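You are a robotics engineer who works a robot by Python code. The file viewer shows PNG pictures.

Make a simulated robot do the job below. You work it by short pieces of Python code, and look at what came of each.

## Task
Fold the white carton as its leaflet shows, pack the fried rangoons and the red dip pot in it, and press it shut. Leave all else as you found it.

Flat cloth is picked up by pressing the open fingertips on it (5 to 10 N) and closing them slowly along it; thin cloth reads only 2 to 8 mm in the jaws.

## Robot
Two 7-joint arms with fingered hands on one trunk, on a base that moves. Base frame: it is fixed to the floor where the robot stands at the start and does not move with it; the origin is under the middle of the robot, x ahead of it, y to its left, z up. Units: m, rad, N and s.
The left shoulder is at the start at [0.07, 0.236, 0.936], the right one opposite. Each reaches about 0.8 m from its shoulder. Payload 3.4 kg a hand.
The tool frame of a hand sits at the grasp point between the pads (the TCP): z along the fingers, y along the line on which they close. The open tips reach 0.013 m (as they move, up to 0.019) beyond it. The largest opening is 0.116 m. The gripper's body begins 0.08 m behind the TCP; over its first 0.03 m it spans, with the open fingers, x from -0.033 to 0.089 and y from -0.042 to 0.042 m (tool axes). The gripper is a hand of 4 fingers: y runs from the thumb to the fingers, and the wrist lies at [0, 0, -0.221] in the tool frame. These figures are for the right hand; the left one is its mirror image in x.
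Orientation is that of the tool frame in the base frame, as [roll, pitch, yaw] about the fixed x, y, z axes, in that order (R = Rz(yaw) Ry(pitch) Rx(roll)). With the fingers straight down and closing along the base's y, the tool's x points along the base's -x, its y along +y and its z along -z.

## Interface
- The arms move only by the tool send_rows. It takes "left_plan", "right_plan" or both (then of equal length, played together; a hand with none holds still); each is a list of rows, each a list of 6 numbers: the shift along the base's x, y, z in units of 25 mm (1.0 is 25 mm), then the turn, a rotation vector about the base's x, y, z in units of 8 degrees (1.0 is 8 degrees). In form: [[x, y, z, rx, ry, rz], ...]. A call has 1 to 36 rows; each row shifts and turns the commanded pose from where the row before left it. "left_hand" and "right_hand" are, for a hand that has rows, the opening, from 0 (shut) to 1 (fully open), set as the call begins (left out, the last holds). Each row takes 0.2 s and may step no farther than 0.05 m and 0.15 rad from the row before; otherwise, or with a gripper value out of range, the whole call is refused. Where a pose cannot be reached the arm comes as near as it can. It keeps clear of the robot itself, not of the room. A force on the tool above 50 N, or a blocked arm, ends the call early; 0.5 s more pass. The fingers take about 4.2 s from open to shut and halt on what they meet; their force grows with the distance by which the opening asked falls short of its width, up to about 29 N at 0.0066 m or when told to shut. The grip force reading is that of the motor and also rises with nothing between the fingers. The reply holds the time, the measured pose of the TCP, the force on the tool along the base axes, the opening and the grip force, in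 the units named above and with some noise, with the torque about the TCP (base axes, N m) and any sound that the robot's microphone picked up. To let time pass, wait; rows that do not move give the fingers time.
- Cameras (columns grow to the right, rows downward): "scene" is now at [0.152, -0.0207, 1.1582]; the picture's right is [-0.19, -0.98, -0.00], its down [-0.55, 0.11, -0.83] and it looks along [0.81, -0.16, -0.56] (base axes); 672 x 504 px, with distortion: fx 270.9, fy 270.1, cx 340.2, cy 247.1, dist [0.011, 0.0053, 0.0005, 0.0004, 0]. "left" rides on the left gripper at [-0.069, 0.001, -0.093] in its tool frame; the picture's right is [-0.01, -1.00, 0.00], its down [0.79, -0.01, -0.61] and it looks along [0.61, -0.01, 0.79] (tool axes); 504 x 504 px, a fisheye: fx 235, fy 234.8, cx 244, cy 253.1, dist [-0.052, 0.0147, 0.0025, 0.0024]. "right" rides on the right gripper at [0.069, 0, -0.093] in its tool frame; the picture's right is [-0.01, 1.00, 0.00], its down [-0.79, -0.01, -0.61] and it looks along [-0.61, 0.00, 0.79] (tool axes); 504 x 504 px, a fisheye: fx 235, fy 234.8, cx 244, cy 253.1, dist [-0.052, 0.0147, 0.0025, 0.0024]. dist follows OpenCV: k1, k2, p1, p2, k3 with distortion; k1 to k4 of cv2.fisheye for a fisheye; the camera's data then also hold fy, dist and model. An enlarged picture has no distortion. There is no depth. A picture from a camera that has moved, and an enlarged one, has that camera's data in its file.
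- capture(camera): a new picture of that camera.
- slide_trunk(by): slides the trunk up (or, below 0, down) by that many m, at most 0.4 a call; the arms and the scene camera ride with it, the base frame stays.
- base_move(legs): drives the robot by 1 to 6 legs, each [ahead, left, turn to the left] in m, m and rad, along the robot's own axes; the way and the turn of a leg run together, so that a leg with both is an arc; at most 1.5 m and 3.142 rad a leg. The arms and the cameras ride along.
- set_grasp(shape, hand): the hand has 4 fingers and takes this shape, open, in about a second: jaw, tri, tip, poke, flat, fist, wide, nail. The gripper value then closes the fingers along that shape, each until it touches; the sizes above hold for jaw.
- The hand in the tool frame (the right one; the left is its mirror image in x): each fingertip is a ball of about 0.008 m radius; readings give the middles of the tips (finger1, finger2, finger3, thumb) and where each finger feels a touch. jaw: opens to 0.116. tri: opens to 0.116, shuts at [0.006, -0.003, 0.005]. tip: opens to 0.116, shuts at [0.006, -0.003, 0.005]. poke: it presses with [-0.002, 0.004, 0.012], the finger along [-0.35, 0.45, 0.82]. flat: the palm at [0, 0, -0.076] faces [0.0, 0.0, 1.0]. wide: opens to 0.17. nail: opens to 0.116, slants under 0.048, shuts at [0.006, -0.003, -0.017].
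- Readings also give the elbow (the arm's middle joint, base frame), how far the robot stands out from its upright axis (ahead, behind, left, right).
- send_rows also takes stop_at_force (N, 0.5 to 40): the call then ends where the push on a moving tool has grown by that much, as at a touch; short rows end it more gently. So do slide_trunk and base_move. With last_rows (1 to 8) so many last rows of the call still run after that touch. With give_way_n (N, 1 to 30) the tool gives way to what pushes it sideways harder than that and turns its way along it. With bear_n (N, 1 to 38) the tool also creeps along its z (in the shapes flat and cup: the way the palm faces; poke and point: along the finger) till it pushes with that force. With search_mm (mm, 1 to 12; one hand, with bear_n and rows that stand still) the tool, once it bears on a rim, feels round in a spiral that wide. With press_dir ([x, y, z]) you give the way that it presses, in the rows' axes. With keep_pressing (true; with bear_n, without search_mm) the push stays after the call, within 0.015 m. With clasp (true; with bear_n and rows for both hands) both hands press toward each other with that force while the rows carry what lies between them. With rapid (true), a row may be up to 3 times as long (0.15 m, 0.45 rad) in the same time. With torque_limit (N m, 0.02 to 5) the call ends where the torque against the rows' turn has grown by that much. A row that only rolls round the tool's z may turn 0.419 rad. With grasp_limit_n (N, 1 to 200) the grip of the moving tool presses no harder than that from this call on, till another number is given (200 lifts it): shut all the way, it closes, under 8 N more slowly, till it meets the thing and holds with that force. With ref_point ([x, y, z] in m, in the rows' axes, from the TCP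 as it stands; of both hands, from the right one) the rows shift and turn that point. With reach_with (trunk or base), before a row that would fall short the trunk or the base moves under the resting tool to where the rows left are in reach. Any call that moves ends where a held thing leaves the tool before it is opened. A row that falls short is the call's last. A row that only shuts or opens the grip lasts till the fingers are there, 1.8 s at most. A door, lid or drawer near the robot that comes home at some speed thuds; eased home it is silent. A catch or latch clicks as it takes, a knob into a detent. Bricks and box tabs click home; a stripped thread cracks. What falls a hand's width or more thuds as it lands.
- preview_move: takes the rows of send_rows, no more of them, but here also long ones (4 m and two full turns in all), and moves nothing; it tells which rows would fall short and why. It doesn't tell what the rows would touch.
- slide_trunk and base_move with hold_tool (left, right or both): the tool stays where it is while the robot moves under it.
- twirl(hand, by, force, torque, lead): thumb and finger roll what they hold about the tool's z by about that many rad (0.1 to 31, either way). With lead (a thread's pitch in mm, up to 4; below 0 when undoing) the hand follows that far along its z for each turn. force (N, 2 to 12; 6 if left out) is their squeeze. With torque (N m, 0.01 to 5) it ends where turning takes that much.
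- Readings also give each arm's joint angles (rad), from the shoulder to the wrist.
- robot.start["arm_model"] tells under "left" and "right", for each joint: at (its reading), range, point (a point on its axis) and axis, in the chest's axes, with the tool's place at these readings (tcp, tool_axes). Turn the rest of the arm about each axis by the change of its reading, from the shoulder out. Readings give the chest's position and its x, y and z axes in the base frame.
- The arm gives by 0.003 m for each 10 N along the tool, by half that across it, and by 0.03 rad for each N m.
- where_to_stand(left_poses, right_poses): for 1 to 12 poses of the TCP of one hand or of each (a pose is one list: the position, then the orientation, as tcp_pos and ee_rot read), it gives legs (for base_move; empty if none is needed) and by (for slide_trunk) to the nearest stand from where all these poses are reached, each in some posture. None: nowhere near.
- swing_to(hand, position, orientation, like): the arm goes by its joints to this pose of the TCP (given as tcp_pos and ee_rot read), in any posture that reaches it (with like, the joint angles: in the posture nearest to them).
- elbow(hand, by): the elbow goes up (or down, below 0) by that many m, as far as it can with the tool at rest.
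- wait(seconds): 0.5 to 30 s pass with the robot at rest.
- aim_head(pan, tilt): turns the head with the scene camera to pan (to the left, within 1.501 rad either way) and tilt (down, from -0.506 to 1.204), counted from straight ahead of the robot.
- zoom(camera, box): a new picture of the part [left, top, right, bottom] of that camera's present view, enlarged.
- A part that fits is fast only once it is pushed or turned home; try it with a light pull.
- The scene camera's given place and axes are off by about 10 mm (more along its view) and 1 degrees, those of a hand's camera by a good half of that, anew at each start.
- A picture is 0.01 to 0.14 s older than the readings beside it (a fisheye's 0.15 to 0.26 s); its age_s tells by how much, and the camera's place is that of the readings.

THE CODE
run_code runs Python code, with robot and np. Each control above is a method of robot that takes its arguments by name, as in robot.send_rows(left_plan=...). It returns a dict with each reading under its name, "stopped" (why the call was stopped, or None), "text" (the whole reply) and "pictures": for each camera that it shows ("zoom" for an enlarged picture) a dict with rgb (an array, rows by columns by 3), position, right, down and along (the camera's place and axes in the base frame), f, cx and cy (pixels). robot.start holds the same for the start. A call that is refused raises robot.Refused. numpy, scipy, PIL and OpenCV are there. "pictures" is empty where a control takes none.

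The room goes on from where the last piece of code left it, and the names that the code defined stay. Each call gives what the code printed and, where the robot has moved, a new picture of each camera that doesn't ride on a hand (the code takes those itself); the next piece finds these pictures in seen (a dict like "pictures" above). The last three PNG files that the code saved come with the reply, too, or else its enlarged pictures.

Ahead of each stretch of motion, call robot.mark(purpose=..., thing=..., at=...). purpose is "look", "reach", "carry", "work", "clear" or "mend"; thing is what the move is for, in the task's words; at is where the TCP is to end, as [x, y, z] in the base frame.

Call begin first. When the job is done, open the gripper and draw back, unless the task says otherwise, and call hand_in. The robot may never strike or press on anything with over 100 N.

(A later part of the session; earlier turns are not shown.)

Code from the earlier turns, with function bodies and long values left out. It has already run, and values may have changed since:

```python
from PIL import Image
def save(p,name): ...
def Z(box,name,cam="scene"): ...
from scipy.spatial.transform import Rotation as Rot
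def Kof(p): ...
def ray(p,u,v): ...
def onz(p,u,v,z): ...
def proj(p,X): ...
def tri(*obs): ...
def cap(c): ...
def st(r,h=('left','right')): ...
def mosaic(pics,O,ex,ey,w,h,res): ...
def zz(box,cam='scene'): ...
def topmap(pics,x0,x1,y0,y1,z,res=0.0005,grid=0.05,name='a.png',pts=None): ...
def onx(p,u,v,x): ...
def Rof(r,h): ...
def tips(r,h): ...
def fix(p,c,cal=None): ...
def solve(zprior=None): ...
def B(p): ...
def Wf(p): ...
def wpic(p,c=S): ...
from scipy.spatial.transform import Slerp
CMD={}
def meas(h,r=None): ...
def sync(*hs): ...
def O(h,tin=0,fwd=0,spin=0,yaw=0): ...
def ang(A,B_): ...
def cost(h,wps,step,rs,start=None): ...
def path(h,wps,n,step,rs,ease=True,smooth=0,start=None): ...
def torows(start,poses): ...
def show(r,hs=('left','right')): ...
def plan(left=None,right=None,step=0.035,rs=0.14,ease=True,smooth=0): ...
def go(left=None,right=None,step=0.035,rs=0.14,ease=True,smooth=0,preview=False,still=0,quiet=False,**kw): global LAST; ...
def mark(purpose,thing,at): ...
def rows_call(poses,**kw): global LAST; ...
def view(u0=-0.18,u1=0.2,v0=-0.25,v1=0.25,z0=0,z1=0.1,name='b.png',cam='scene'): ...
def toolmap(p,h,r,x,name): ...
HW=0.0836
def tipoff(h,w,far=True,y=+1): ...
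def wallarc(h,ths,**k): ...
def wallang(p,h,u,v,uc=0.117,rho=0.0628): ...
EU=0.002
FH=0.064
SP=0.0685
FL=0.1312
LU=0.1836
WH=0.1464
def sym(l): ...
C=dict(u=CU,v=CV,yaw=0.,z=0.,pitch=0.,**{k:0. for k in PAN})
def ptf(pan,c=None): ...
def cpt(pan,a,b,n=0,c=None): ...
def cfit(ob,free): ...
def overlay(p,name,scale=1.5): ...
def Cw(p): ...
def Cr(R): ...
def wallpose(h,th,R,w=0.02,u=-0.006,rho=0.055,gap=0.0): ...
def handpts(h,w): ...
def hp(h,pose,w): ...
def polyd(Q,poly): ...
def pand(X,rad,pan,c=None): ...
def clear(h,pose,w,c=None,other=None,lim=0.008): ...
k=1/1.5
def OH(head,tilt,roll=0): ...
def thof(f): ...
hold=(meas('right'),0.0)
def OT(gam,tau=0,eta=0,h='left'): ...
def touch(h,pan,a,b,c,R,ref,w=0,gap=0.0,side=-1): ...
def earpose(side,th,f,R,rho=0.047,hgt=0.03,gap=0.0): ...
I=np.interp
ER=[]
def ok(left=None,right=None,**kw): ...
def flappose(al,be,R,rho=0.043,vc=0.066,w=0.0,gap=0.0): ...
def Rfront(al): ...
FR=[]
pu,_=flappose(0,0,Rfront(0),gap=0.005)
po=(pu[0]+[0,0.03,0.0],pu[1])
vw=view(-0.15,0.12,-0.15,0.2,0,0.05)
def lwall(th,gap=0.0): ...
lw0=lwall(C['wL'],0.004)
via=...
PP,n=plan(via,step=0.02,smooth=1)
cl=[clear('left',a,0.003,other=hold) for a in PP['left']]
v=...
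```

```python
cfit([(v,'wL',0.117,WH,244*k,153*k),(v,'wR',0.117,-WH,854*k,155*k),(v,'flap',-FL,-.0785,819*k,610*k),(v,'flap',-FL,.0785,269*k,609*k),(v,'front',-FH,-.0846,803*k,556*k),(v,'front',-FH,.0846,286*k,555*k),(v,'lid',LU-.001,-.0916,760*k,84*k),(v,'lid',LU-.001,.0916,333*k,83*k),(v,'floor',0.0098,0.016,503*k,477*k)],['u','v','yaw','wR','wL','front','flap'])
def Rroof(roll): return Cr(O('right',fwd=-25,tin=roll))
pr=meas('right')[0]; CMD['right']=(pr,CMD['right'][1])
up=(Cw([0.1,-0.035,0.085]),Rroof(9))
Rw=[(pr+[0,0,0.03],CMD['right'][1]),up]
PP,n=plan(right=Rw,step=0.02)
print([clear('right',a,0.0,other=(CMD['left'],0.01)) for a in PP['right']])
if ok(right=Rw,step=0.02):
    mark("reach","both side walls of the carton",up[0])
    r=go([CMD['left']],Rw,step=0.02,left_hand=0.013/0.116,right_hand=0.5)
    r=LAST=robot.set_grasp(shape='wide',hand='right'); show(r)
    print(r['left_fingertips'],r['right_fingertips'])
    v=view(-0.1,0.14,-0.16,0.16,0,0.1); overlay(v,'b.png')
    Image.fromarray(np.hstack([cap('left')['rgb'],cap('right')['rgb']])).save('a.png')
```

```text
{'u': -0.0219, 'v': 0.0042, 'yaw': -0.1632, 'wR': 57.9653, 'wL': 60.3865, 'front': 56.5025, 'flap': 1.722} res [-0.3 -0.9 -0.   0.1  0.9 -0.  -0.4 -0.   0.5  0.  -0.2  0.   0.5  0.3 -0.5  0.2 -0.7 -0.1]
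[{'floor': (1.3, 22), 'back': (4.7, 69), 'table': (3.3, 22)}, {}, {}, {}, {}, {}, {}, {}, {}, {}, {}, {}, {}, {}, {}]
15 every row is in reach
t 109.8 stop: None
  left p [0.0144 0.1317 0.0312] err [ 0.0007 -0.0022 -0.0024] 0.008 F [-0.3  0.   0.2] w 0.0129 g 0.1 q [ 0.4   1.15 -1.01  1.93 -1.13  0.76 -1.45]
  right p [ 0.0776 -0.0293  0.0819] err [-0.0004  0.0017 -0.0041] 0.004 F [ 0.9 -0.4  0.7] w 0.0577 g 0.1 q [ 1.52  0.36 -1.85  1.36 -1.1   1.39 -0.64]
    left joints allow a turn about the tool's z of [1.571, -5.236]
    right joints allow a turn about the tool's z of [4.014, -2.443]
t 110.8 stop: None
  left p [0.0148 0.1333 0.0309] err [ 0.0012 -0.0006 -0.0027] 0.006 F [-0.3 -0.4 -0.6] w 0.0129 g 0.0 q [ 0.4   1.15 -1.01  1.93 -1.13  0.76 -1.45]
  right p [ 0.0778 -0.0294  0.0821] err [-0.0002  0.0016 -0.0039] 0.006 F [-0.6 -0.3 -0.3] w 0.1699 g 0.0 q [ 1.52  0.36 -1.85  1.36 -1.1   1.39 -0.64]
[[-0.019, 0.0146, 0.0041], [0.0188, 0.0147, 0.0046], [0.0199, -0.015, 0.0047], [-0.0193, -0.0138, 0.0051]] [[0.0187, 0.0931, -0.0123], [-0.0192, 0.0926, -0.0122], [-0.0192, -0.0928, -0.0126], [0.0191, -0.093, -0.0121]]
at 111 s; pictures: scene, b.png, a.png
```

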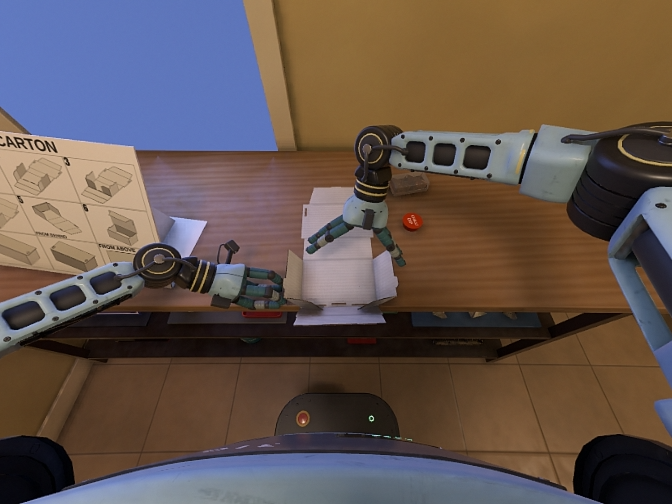

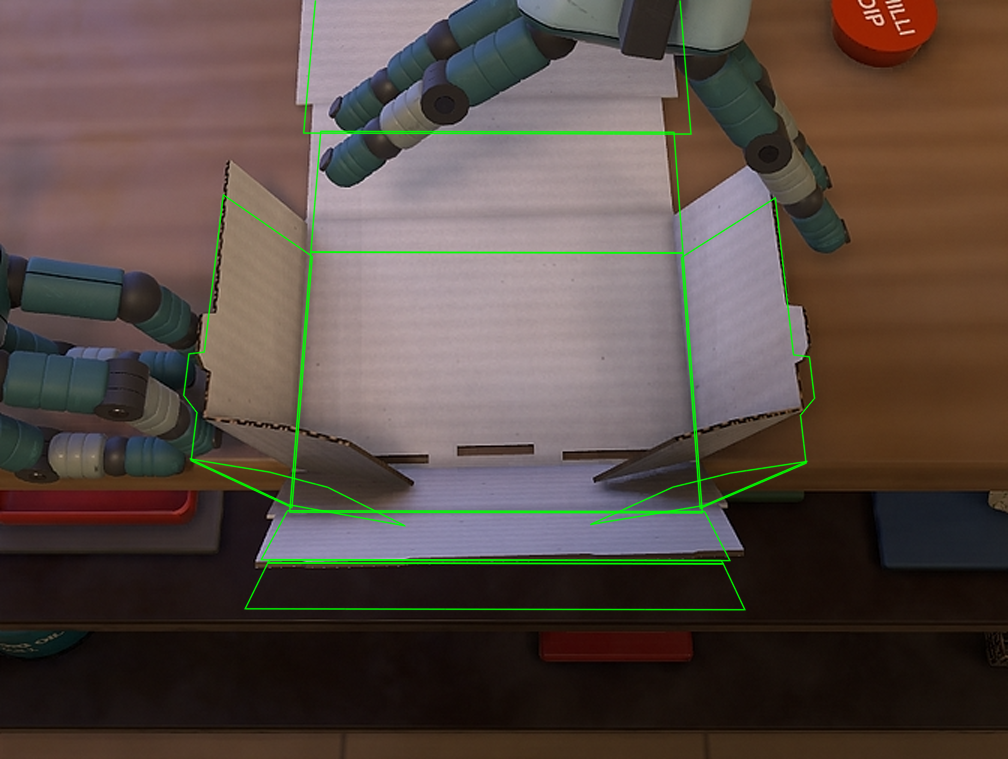

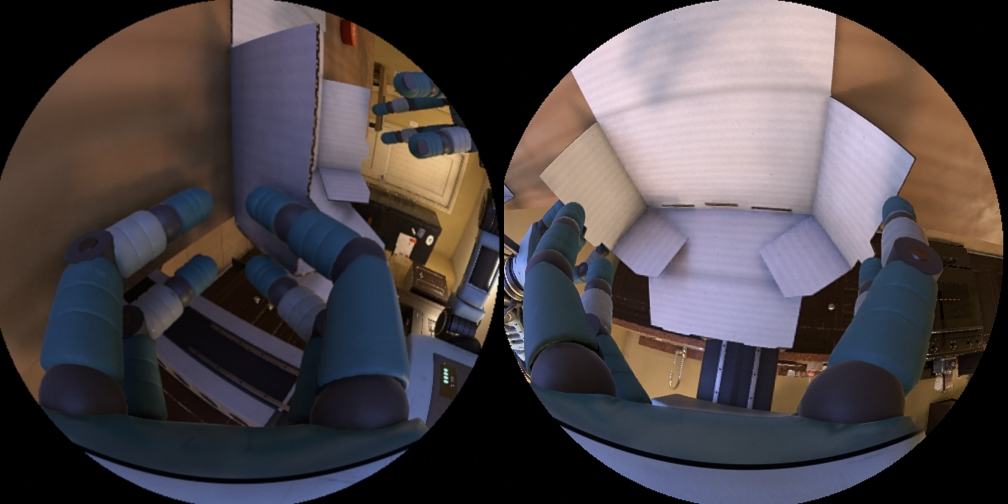

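```python
cfit([(v,'wL',0.117,WH,230*k,161*k),(v,'wR',EU,-WH,800*k,408*k),(v,'wL',EU,WH,206*k,416*k),(v,'flap',-FL,-.0785,743*k,549*k),(v,'flap',-FL,.0785,256*k,562*k),(v,'front',-FH,.0846,270*k,519*k),(v,'lid',LU-.001,-.0916,677*k,97*k),(v,'lid',LU-.001,.0916,296*k,104*k),(v,'floor',0.0098,0.016,458*k,446*k),(v,'eL',-0.0576,HW+.002,413*k,483*k),(v,'eR',-0.0576,-HW-.002,594*k,479*k)],['u','v','yaw','wR','wL','front','flap','eL','eR'])
_hp0=handpts
def handpts(h,w):
    if w<=0.116: return _hp0(h,w)
    P=_hp0(h,0.116); m=1 if h=='right' else -1; i=0
    for x in (0.019,-0.019):
        for s in (1,-1):
            a=np.array([m*x,s*0.093,-0.0123,0.008]);b=np.array([m*x,s*0.061,-0.047,0.0108]);c=np.array([m*x,s*0.027,-0.079,0.0125])
            P[i:i+22]=list(np.linspace(a,b,16))+list(np.linspace(b,c,7)[1:]); i+=22
    return P
rc=wpic(cap('right'),'right'); overlay(rc,'a.png',2)
X,rad=hp('right',meas('right'),0.17); print(proj(v,X[[44,59,65,66,81,87]])*1.5)
def roofpose(th,roll,gap=0.0,uc=0.092):
    c=dict(C); c['wR']=th; R=Rroof(roll)
    e=cpt('wR',uc,-WH,0,c); d=np.array([0.0,-0.8,0.6])
    lo,hi=0,0.03
    for _ in range(14):
        m=(lo+hi)/2; pose=(e+m*d+[0,-0.002,-0.0025]-R@[-0.019,0.093,-0.0123],R)
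        if pand(*hp('right',pose,0.17),'wR',c).min()>gap: hi=m
        else: lo=m
    return pose,c
for th,roll in [(C['wR'],9),(70,9),(80,8),(88,6),(89,3),(89,0)]:
    pose,c=roofpose(th,roll); c['wL']=max(th,C['wL']); print(th,roll,pose[0],clear('right',pose,0.17,c,(lwall(c['wL']),0.013)), (pose[0]+pose[1]@[-0.019,-0.093,-0.0123])-cpt('wL',0.092,WH,0,c))
print(lwall(C['wL'])[0],lwall(88)[0],CMD['left'][0])
```

```text
{'u': -0.0032, 'v': 0.0039, 'yaw': 1.361, 'wR': 57.2999, 'wL': 64.7683, 'front': 54.8512, 'flap': 3.3067, 'eL': 72.9417, 'eR': 70.6607} res [-0.5 -1.2  0.6 -0.1  0.2  1.2  1.2  0.3  0.1 -0.3 -1.3  0.1  0.5 -0.4 -0.  -0.1 -0.6 -0.4  0.3  0.1 -0.7  0.2]
[[826.3522 234.4775]
 [769.2997 148.0223]
 [700.1734  60.0794]
 [344.6543 167.8517]
 [442.5845 101.2493]
 [550.8665  37.9885]]
57.29986524329098 9 [ 0.1076 -0.0265  0.0509] {'wR': (0.0, 45)} [ 0.0133 -0.0531  0.0253]
70 9 [ 0.1073 -0.014   0.0571] {'wR': (0.0, 45)} [ 0.0129 -0.0354  0.0293]
80 8 [ 0.1064 -0.0035  0.0585] {'wR': (-0.0, 45)} [ 0.0111 -0.0138  0.0264]
88 6 [0.1048 0.0051 0.0565] {'wR': (-0.0, 45)} [0.0079 0.0042 0.0207]
89 3 [0.1027 0.0057 0.0522] {'wL': (4.8, 66), 'wR': (-0.0, 46)} [0.0037 0.0069 0.012 ]
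89 0 [0.1006 0.0049 0.048 ] {'wL': (-2.0, 67), 'wR': (0.0, 46), 'hand': (21.3, 66)} [-0.0004  0.0068  0.0034]
[0.0289 0.1284 0.0372] [0.0294 0.1083 0.0462] [0.0136 0.1339 0.0336]
at 111 s; pictures: a.png
```

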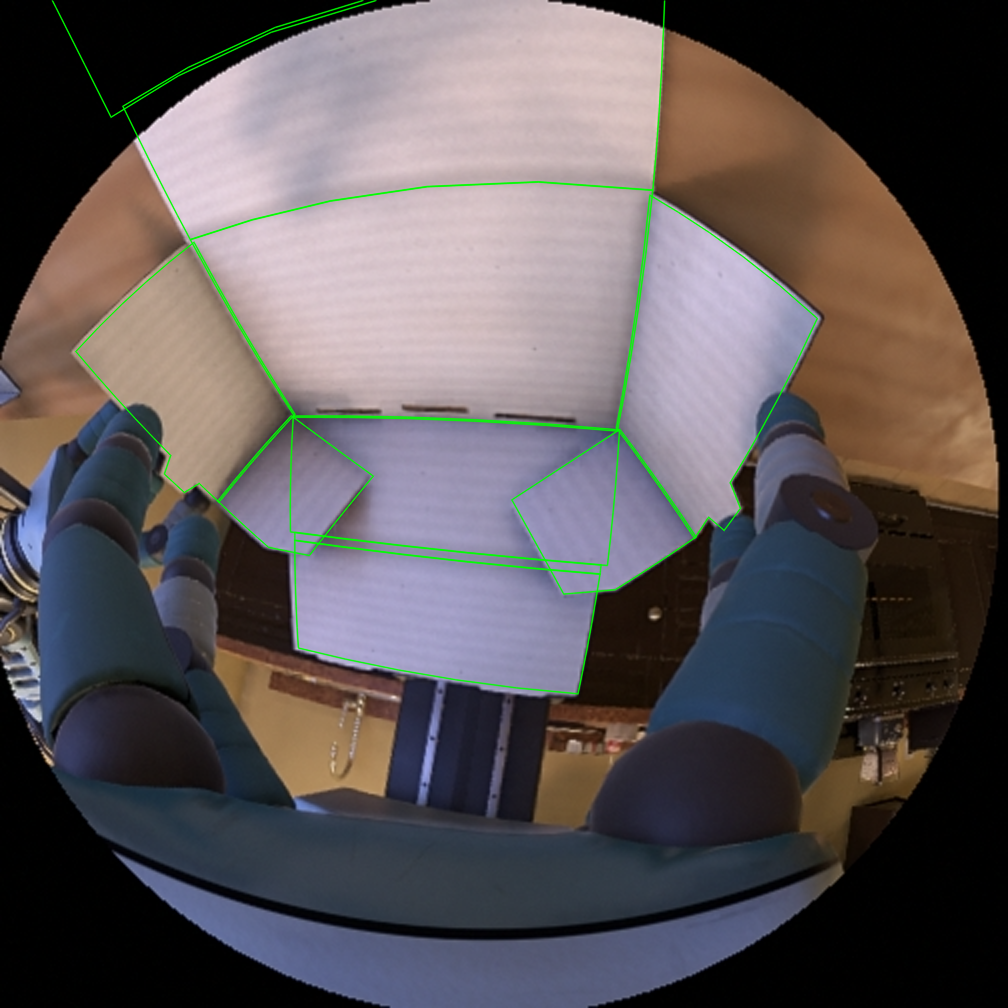

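```python
h0,_=roofpose(C['wR'],9,gap=0.002)
l0=lwall(C['wL']-3,0.004)
Lw=[(CMD['left'][0]+[0.004,0.005,0],CMD['left'][1]),l0]; Rw=[(h0[0]+[0,-0.003,0.015],h0[1]),h0]
L2_=[lwall(t,0.003) for t in (64,72,80,88)]; R2_=[roofpose(t,ro)[0] for t,ro in ((58,9),(70,9),(80,8),(88,6))]
if ok(Lw+L2_,Rw+R2_+[roofpose(89,0)[0]],step=0.01):
    mark("reach","both side walls of the carton",h0[0])
    r=go(Lw,Rw,step=0.012)
    mark("work","both side walls of the carton",R2_[-1][0])
    r=go(L2_,R2_,step=0.005)
    C.update(wL=88,wR=88,eL=86,eR=86)
    v=view(-0.1,0.14,-0.16,0.16,0,0.1); overlay(v,'b.png')
    rc=wpic(cap('right'),'right'); overlay(rc,'a.png',2); save(cap('left'),'c.png')
```

```text
11 every row is in reach
t 112.9 stop: None
  left p [0.0278 0.1346 0.0321] err [-0.0009 -0.0002 -0.0011] 0.006 F [-0.2  0.4  0.4] w 0.0129 g 0.0 q [ 0.42  1.13 -1.    1.9  -1.14  0.77 -1.42]
  right p [ 0.1067 -0.0276  0.0491] err [-0.0009  0.0005 -0.003 ] 0.004 F [-0.  -1.4  0.5] w 0.1692 g 0.1 q [ 1.43  0.23 -1.86  1.09 -1.11  1.41 -0.79]
    left joints allow a turn about the tool's z of [1.571, -5.236]
    right joints allow a turn about the tool's z of [4.014, -2.269]
t 115.3 stop: None
  left p [0.0299 0.1107 0.0427] err [ 0.0006 -0.0006 -0.0033] 0.006 F [ 0.2  0.6 -0.4] w 0.0131 g 0.0 q [ 0.47  1.1  -1.03  1.94 -1.22  0.75 -1.3 ]
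  right p [0.1054 0.0063 0.053 ] err [ 0.0006  0.0012 -0.0035] 0.003 F [-0.5 -0.9  0.5] w 0.1683 g 0.1 q [ 1.44  0.1  -1.86  0.99 -1.12  1.46 -0.76]
    left_touch [None, None, None, [-0.0228, -0.0154, 0.0148]]
    right_touch [None, [-0.0167, 0.0818, -0.0134], None, None]
    left joints allow a turn about the tool's z of [1.745, -5.236]
    right joints allow a turn about the tool's z of [4.014, -2.269]
at 115 s; pictures: scene, b.png, a.png, c.png
```

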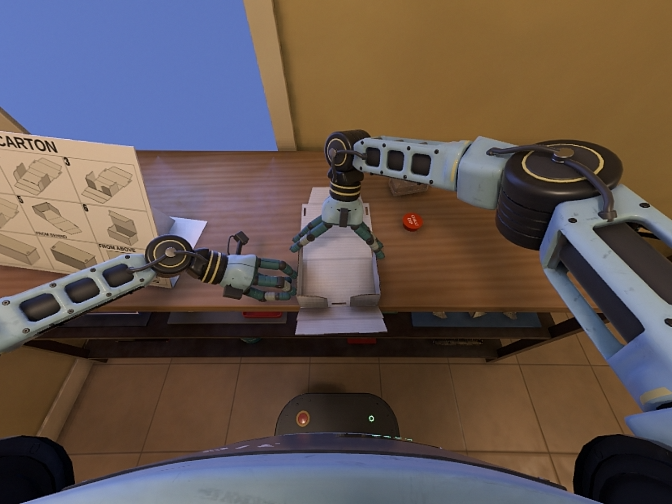

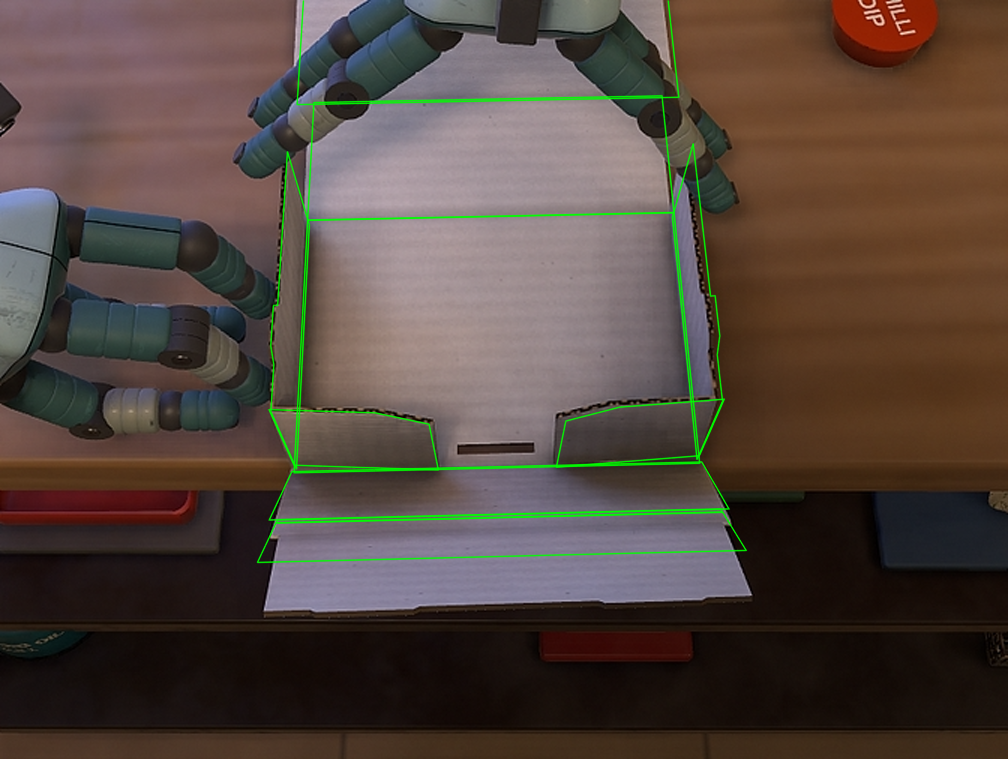

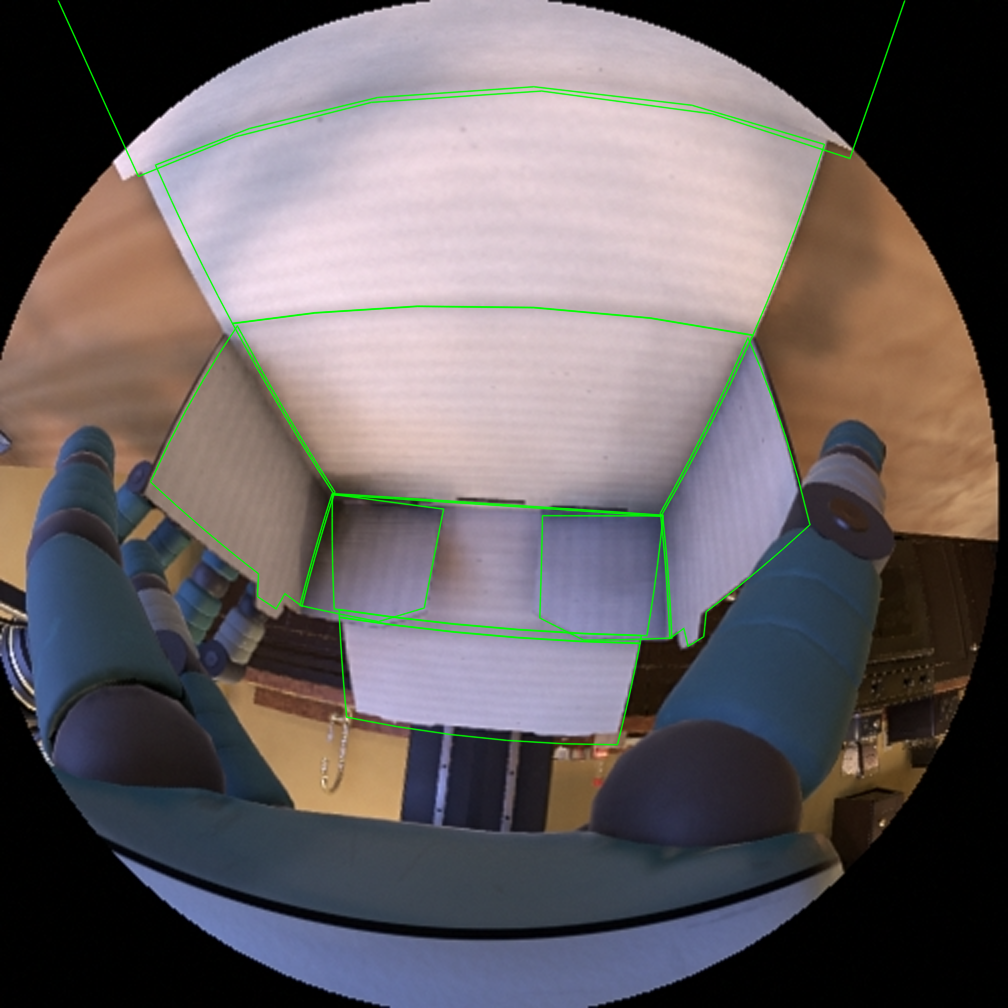

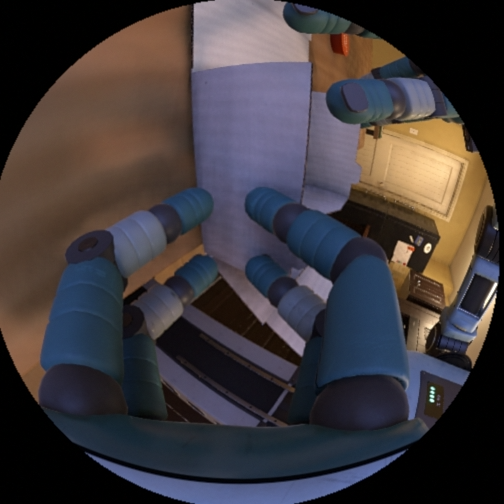

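```python
pf=(np.array([0.1012,0.0078,0.053]),Rroof(0))
mark("work","both side walls of the carton",pf[0])
r=go(right=[pf],step=0.002,rs=0.03)
r=rows_call({'right':[CMD['right']]*5},bear_n=7,press_dir=[0,0,-1],keep_pressing=True)
print(Wf(tips(r,'right')))
v=view(-0.12,0.14,-0.14,0.14,0,0.1); save(v,'b.png')
rc=wpic(cap('right'),'right'); overlay(rc,'a.png',2); save(cap('left'),'c.png')
```

```text
t 116.7 stop: None
  left p [0.0299 0.1109 0.0426] err [ 0.0006 -0.0004 -0.0034] 0.007 F [ 0.6 -0.1  0.3] w 0.0141 g 0.1 q [ 0.47  1.1  -1.03  1.94 -1.22  0.75 -1.3 ]
  right p [0.1011 0.0104 0.0494] err [-0.0001  0.0026 -0.0036] 0.006 F [ 0.2 -0.1  0.4] w 0.1688 g 0.1 q [ 1.44  0.   -1.89  0.91 -1.14  1.52 -0.75]
    right_touch [None, [-0.0154, 0.0909, -0.0097], None, None]
    right joints allow a turn about the tool's z of [3.84, -2.269]
t 118.3 stop: None
  left p [0.0298 0.1109 0.0426] err [ 0.0005 -0.0004 -0.0034] 0.007 F [-0.1  0.3 -0.7] w 0.0142 g 0.2 q [ 0.47  1.09 -1.03  1.94 -1.22  0.75 -1.3 ]
  right p [0.1008 0.0092 0.0444] err [-0.0004  0.0014 -0.0086] 0.006 F [ 0.6 -2.   2.8] w 0.1688 g 0.0 q [ 1.43 -0.01 -1.9   0.89 -1.15  1.52 -0.76]
    left_mean force [-0.12, 0.25, 0.15]
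    right_mean force [0.42, -1.14, 2.19]
    right_still pressing with 7
    right_touch [None, [-0.0166, 0.0851, -0.0135], None, None]
    right joints allow a turn about the tool's z of [3.84, -2.269]
[[ 0.1252 -0.0847  0.0489]
 [ 0.0911 -0.0835  0.0638]
 [ 0.0869  0.1039  0.0642]
 [ 0.1209  0.1043  0.0481]]
at 118 s; pictures: scene, b.png, a.png, c.png
```

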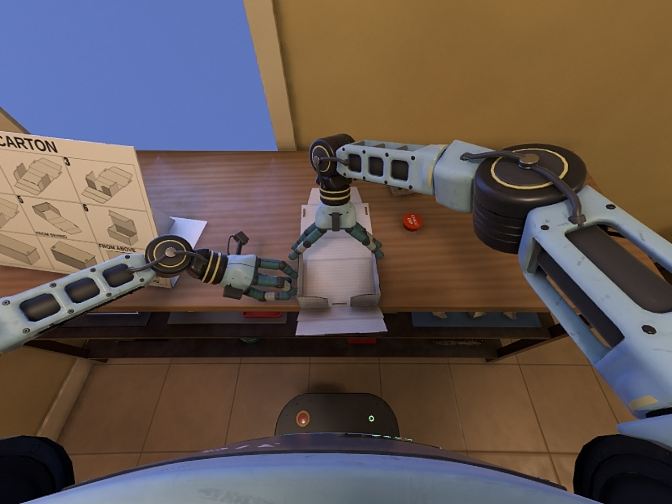

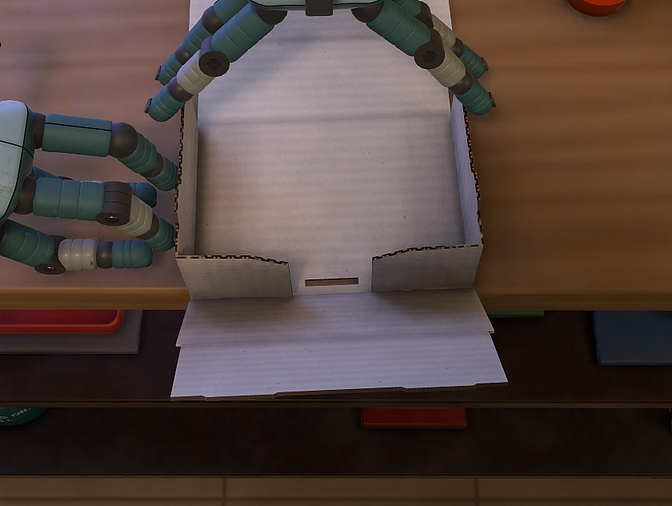

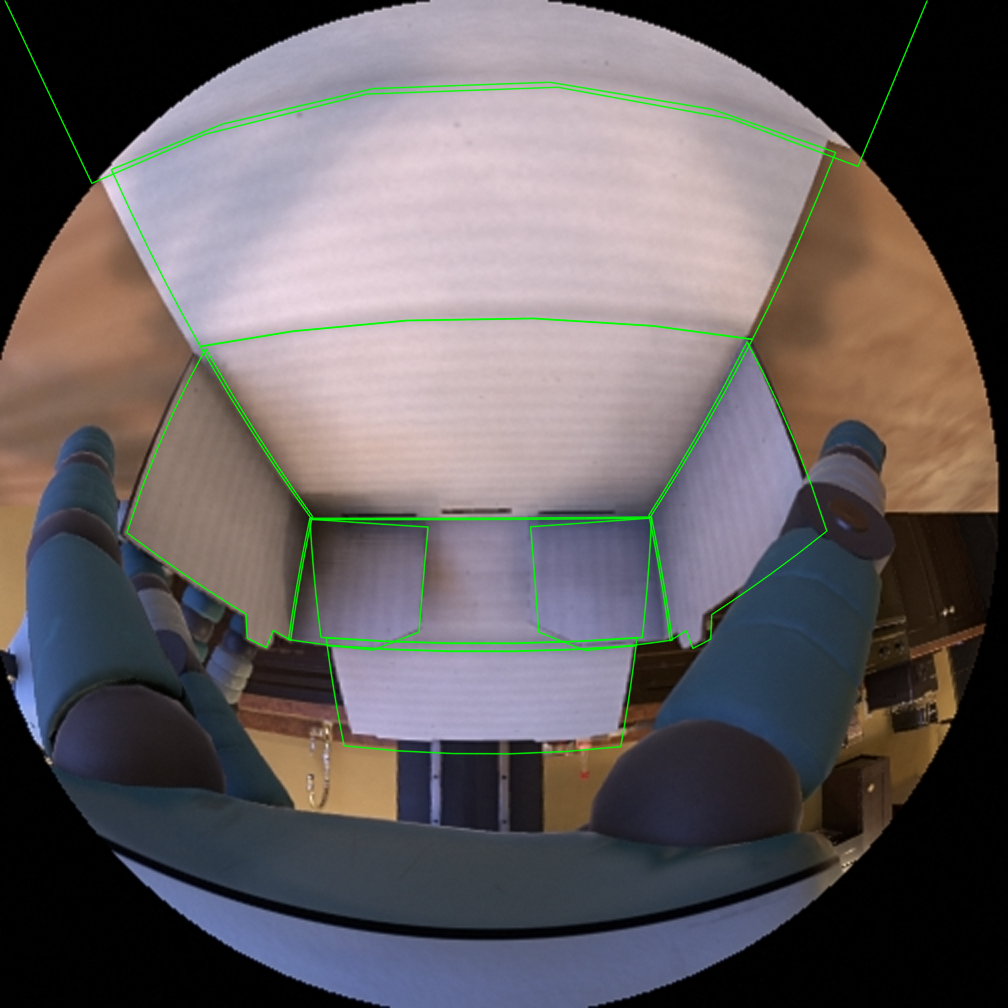

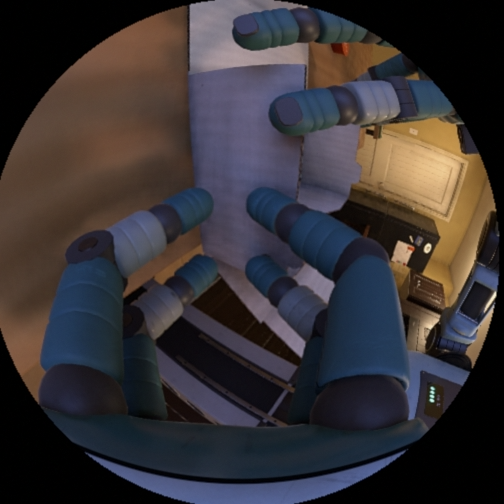

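```python
cfit([(v,'wR',EU,-WH,480,244),(v,'wL',EU,WH,177,256),(v,'flap',-FL,-.0785,507,382),(v,'flap',-FL,.0785,171,397),(v,'front',-FH,.0846,175,346),(v,'front',-FH,-.0846,494,331),(v,'floor',0.0098,0.016,305,279),(v,'eL',-0.0576,HW+.002,291,296),(v,'eR',-0.0576,-HW-.002,372,292),(v,'wL',0.117,HW,197,117),(v,'wR',0.117,-HW,452,109)],['u','v','yaw','wR','wL','front','flap','eL','eR'])
hold=(meas('right'),0.17)
Ra=Cr(O('left',tin=55,yaw=-15))
def sl(A,B_,t): return Slerp([0,1],Rot.from_matrix([A,B_]))(float(np.clip(t,0,1))).as_matrix()
a0=C['front']; FA=[]
for al in [a0,50,60,70,80,90]:
    pose,c=flappose(al,I(al,[a0,90],[5,10]),sl(Cr(O('left',tin=70,spin=15,yaw=-10)),Ra,(al-a0)/(90-a0)),w=0.013,vc=I(al,[60,90],[0.066,0.055])); FA.append(pose); print(al,pose[0],clear('left',pose,0.013,c,hold))
FB=[]
for be in range(20,91,10):
    t=(be-10)/70; w=I(be,[10,60],[0.013,0.045])
    pose,c=flappose(90,be,sl(Ra,OT(90,20,0),t),w=w,vc=I(be,[10,70],[0.055,0.025]),rho=0.045); FB.append(pose); print(be,pose[0],clear('left',pose,w,c,hold))
pu,_=flappose(a0,5,FA[0][1],w=0.013,gap=0.005); po=(pu[0]+[0,0.03,0.0],pu[1])
via=[(CMD['left'][0]+[-0.005,0.014,0.004],CMD['left'][1]),(po[0]+[0.03,0.008,0],po[1]),po,pu]
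PP,n=plan(via,step=0.02,smooth=1)
print([clear('left',a,0.013,other=hold) for a in PP['left']])
ok(via+FA+FB,step=0.02)
```

```text
{'u': -0.0008, 'v': 0.0033, 'yaw': 2.3837, 'wR': 91.7464, 'wL': 88.7651, 'front': 46.383, 'flap': 3.6252, 'eL': 83.7831, 'eR': 85.2919} res [-0.2 -3.  -0.2 -3.1  0.3  0.2 -0.2 -0.2  1.4 -0.9 -0.7  0.8 -0.3 -3.8  0.1  0.   0.5 -0.1  1.6  7.1 -2.4  6.1]
46.382960666538324 [-0.1078  0.0732  0.0578] {'flap': (0.0, 31)}
50 [-0.1026  0.0734  0.0645] {'flap': (0.0, 31)}
60 [-0.0857  0.0739  0.0809] {'flap': (-0.0, 30)}
70 [-0.0656  0.0708  0.0933] {'flap': (0.0, 30)}
80 [-0.0455  0.0675  0.101 ] {'flap': (-0.0, 22)}
90 [-0.0259  0.0641  0.1048] {'flap': (-0.0, 22)}
20 [-0.0193  0.0576  0.1057] {'flap': (-0.0, 22)}
30 [-0.0135  0.0505  0.1034] {'spine': (6.1, 0), 'flap': (-0.0, 22)}
40 [-0.0081  0.0428  0.1001] {'eL': (6.5, 0), 'front': (6.0, 0), 'spine': (2.9, 0), 'flap': (-0.0, 22)}
50 [-0.0032  0.0344  0.0957] {'eL': (3.3, 0), 'front': (3.6, 0), 'spine': (2.6, 0), 'flap': (-0.0, 22)}
60 [0.0012 0.0253 0.0904] {'eL': (2.8, 0), 'front': (4.7, 0), 'spine': (4.7, 0), 'flap': (-0.0, 22)}
70 [0.0081 0.015  0.0856] {'eL': (2.8, 0), 'front': (3.4, 0), 'spine': (3.4, 0), 'flap': (-0.0, 22)}
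80 [0.0147 0.01   0.0796] {'eL': (2.0, 0), 'front': (1.7, 44), 'spine': (1.7, 44), 'flap': (-0.0, 22)}
90 [0.0172 0.0101 0.0716] {'eL': (-4.9, 0), 'eR': (2.9, 44), 'front': (-0.8, 44), 'spine': (2.6, 1), 'flap': (-0.0, 22)}
[{'wL': (7.9, 22)}, {}, {}, {}, {}, {}, {}, {}, {}, {}, {'flap': (6.6, 32)}]
26 left hand would fall short: row 18 (row 18: joint 4 at its end (1 is at the shoulder); short by 0.005 m and 0.14 rad; another posture of the arm reaches the last pose; with reach_with the robot looks for a place from which the rows are in reach)
at 118 s; pictures: scene
```

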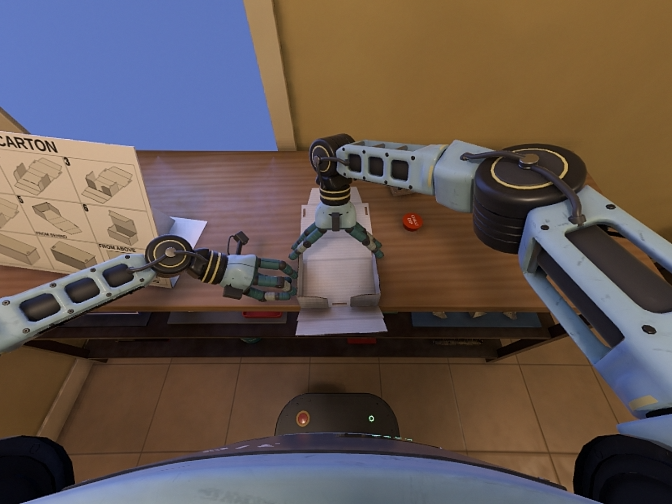

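```python
cfit([(v,'wR',EU,-WH,480,244),(v,'wL',EU,WH,177,256),(v,'flap',-FL,-.0785,507,382),(v,'flap',-FL,.0785,171,397),(v,'front',-FH,.0846,175,346),(v,'front',-FH,-.0846,494,331),(v,'floor',0.0098,0.016,305,279),(v,'floor',0.0098,-0.016,358,277)],['u','v','yaw','wR','wL','front','flap'])
Ra=Cr(O('left',tin=58,yaw=0)); a0=C['front']
FA=[flappose(al,I(al,[a0,90],[5,10]),sl(Cr(O('left',tin=72,spin=15,yaw=0)),Ra,(al-a0)/(90-a0)),w=0.013,vc=I(al,[60,90],[0.066,0.055]))[0] for al in [a0,55,62,70,80,90]]
FB=[]
for be in range(20,91,10):
    t=(be-10)/70; w=I(be,[10,60],[0.013,0.052])
    pose,c=flappose(90,be,sl(Ra,OT(90,20,0),t),w=w,vc=I(be,[10,70],[0.055,0.025]),rho=0.045); FB.append(pose); print(be,pose[0],clear('left',pose,w,c,hold))
pu,_=flappose(a0,5,FA[0][1],w=0.013,gap=0.005); po=(pu[0]+[0,0.03,0.0],pu[1])
via=[(CMD['left'][0]+[-0.005,0.014,0.004],CMD['left'][1]),(po[0]+[0.03,0.008,0],po[1]),po,pu]
if ok(via+FA+FB,step=0.02):
    mark("reach","front wall of the carton",pu[0])
    r=go(via,step=0.02,smooth=1,quiet=True)
    mark("work","front wall of the carton",FA[-1][0])
    r=go(FA,step=0.012)
    C.update(front=90,spine=5,flap=5)
    v=view(-0.12,0.14,-0.14,0.14,0,0.1); overlay(v,'b.png')
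    rc=wpic(cap('right'),'right'); overlay(rc,'a.png',2); save(cap('left'),'c.png')
```

```text
{'u': -0.0029, 'v': 0.0034, 'yaw': 2.4818, 'wR': 91.7333, 'wL': 89.0838, 'front': 48.3045, 'flap': 1.6622} res [ 0.   0.3  0.   0.7  0.8 -0.1 -0.7  0.1  0.9 -0.6 -0.4  0.5 -0.5 -0.4 -0.2 -0.7]
20 [-0.0236  0.0626  0.106 ] {'flap': (-0.0, 0)}
30 [-0.0176  0.0557  0.1034] {'front': (8.0, 0), 'spine': (3.9, 0), 'flap': (0.0, 0)}
40 [-0.0121  0.0478  0.0993] {'eL': (3.8, 0), 'front': (2.9, 0), 'spine': (0.1, 0), 'flap': (0.0, 0)}
50 [-0.0077  0.0387  0.0942] {'eL': (2.2, 0), 'front': (2.3, 0), 'spine': (2.2, 0), 'flap': (-0.0, 22)}
60 [-0.0044  0.0285  0.0889] {'eL': (6.6, 0), 'flap': (-0.0, 22)}
70 [0.0024 0.0165 0.0844] {'eL': (6.4, 0), 'flap': (-0.0, 22)}
80 [0.0093 0.0099 0.0784] {'eL': (5.8, 0), 'flap': (-0.0, 66)}
90 [0.0119 0.01   0.0704] {'eL': (1.3, 0), 'eR': (6.5, 44), 'front': (5.8, 44), 'flap': (-0.0, 22)}
28 every row is in reach
t 124.2 stop: None
  left p [-0.0295  0.0678  0.1024] err [ 0.0008 -0.0011 -0.0026] 0.005 F [-1.3  0.3 -1.1] w 0.014 g 0.0 q [ 0.49  1.23 -1.11  2.29 -1.38  0.57 -1.  ]
  right p [0.1019 0.0098 0.038 ] err [ 0.0011  0.0006 -0.0064] 0.003 F [ 0.7 -0.4  4.5] w 0.169 g 0.0 q [ 1.41 -0.01 -1.9   0.87 -1.15  1.51 -0.77]
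    left_touch [[-0.0262, 0.0186, 0.0004], None, None, None]
    right_still pressing with 7
    right_touch [None, [-0.0166, 0.0841, -0.02], [-0.0172, -0.0821, -0.019], None]
    left joints allow a turn about the tool's z of [1.92, -4.014]
at 124 s; pictures: scene, b.png, a.png, c.png
```

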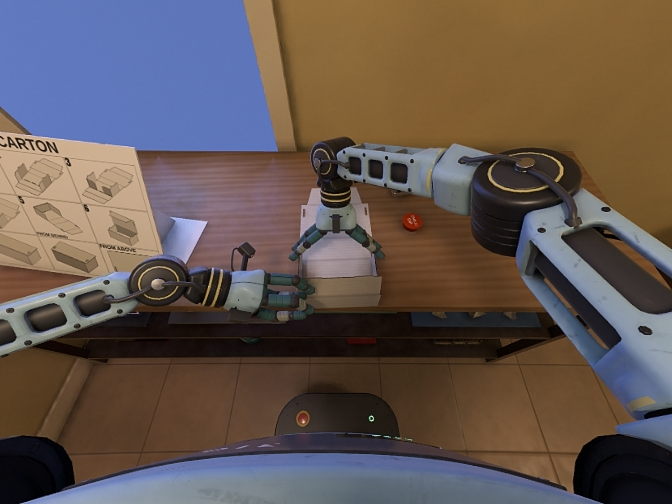

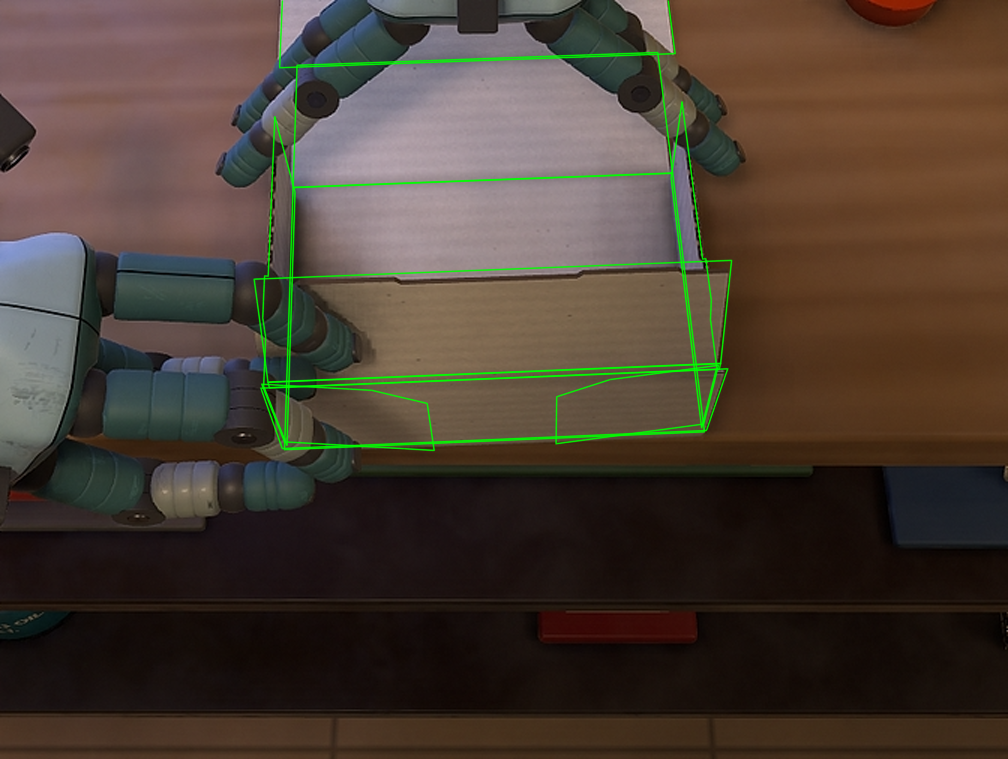

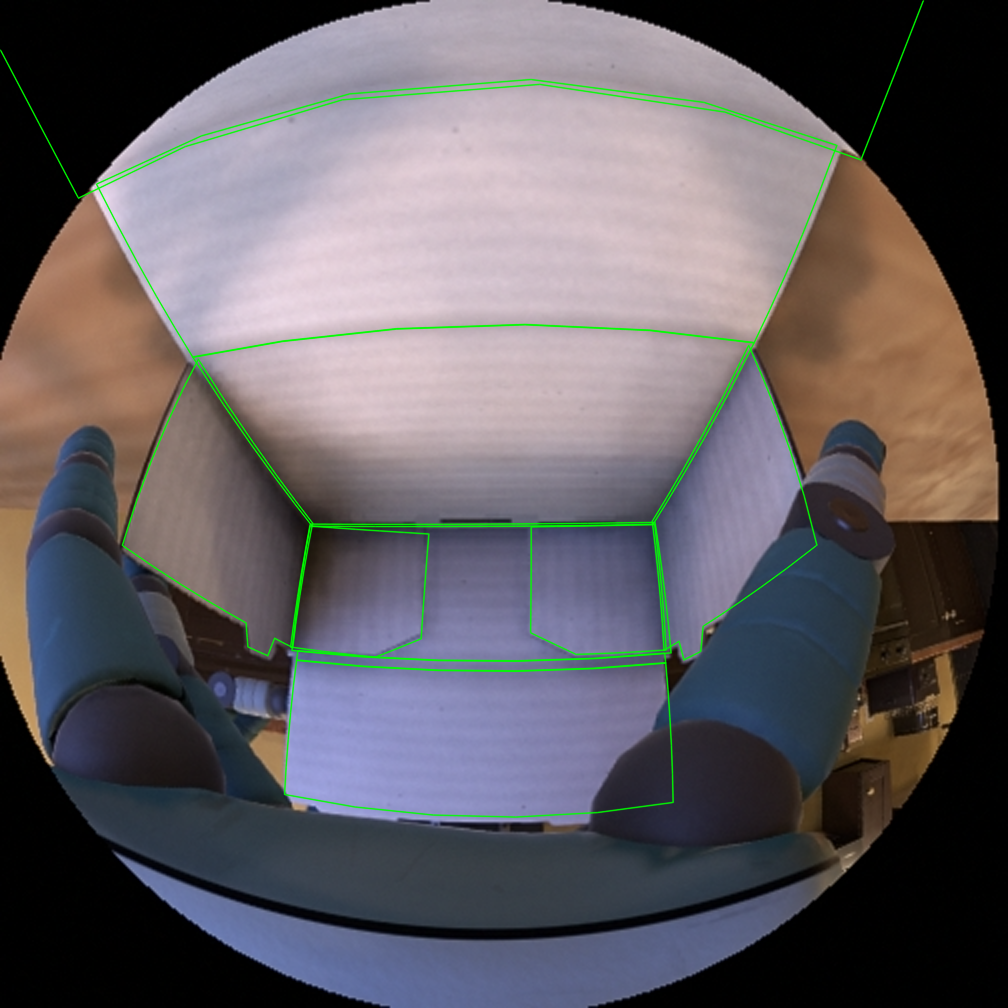

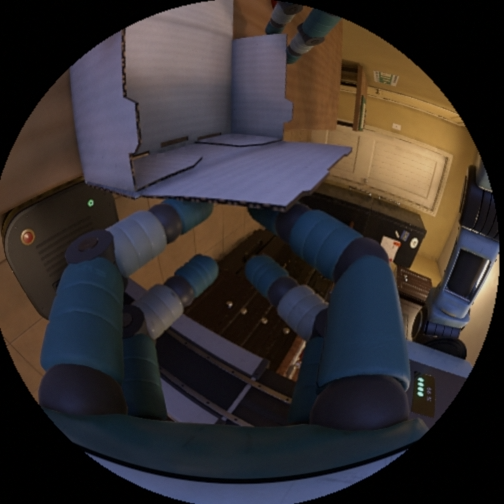

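```python
FB=[]
for be in range(20,91,10):
    t=I(be,[10,40,90],[0,0.55,1]); w=I(be,[40,80],[0.013,0.054])
    pose,c=flappose(90,be,sl(Ra,OT(90,20,0),t),w=w,vc=I(be,[10,70],[0.055,0.025]),rho=0.047); pose=(pose[0]+[0,0,0.002],pose[1]); FB.append(pose); print(be,pose[0],clear('left',pose,w,c,hold))
if ok(FB,step=0.01):
    mark("work","inner front flap of the carton",FB[-1][0])
    r=go(FB[:3],step=0.008,ease=False)
    r=go(FB[3:],step=0.007,left_hand=0.054/0.116)
    C.update(front=90,spine=45,flap=45)
    print(Wf(tips(r,'left')))
    v=view(-0.12,0.14,-0.14,0.14,0,0.1); overlay(v,'b.png')
    rc=wpic(cap('right'),'right'); overlay(rc,'a.png',2); overlay(wpic(cap('left'),'left'),'c.png',2)
```

```text
20 [-0.0205  0.0593  0.1128] {'flap': (0.7, 0)}
30 [-0.0118  0.0487  0.1128] {'flap': (1.0, 22)}
40 [-0.0029  0.0378  0.1112] {'flap': (1.3, 22)}
50 [0.0017 0.0319 0.1044] {'flap': (1.5, 22)}
60 [0.0048 0.0253 0.0973] {'eL': (5.7, 0), 'front': (5.2, 0), 'spine': (1.9, 0), 'flap': (1.7, 0)}
70 [0.0073 0.0178 0.0884] {'eL': (0.3, 0), 'front': (-0.1, 0), 'spine': (-0.1, 0), 'flap': (1.3, 0)}
80 [0.0082 0.0143 0.0795] {'eL': (3.1, 0), 'front': (6.5, 0), 'spine': (7.1, 0), 'flap': (2.0, 22)}
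90 [0.0129 0.0101 0.0721] {'eL': (1.2, 0), 'eR': (6.6, 44), 'front': (5.7, 0), 'flap': (2.0, 22)}
14 every row is in reach
t 126.9 stop: None
  left p [-0.0032  0.0359  0.1093] err [-0.0003 -0.002  -0.0019] 0.010 F [-1.9  1.1  0.7] w 0.0134 g 0.1 q [ 0.48  0.78 -1.09  2.49 -2.67  1.31  0.78]
  right p [0.1012 0.0102 0.0396] err [ 0.0004  0.001  -0.0048] 0.002 F [ 0.6 -2.   7.5] w 0.1688 g 0.1 q [ 1.41 -0.02 -1.9   0.86 -1.15  1.52 -0.77]
    left_touch [None, None, None, [-0.0234, -0.0165, 0.0133]]
    right_still pressing with 7
    right_touch [None, [-0.0168, 0.0827, -0.0179], [-0.0171, -0.0825, -0.0176], None]
    left joints allow a turn about the tool's z of [5.236, -2.793]
t 129.3 stop: None
  left p [0.0107 0.0125 0.0825] err [-0.0022  0.0025  0.0104] 0.023 F [-3.5 12.9 33.8] w 0.0425 g 1.2 q [ 0.8   0.31 -1.34  2.1  -2.6   1.87  1.52]
  right p [0.1003 0.01   0.0399] err [-0.0005  0.0008 -0.0045] 0.006 F [2.4 0.3 8.2] w 0.1685 g 0.0 q [ 1.4  -0.02 -1.9   0.86 -1.15  1.52 -0.79]
    left_touch [[-0.0207, 0.0129, 0.0094], None, [0.0184, -0.0192, -0.0122], [-0.0191, -0.0398, -0.0236]]
    right_still pressing with 7
    right_touch [None, [-0.0172, 0.0834, -0.0178], [-0.0169, -0.0824, -0.0175], None]
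    left joints allow a turn about the tool's z of [5.236, -1.571]
[[-0.0012  0.0308  0.0779]
 [-0.0076 -0.0066  0.0722]
 [ 0.0076 -0.0056  0.0889]
 [ 0.0475  0.0322  0.0913]]
at 129 s; pictures: scene, b.png, a.png, c.png
```

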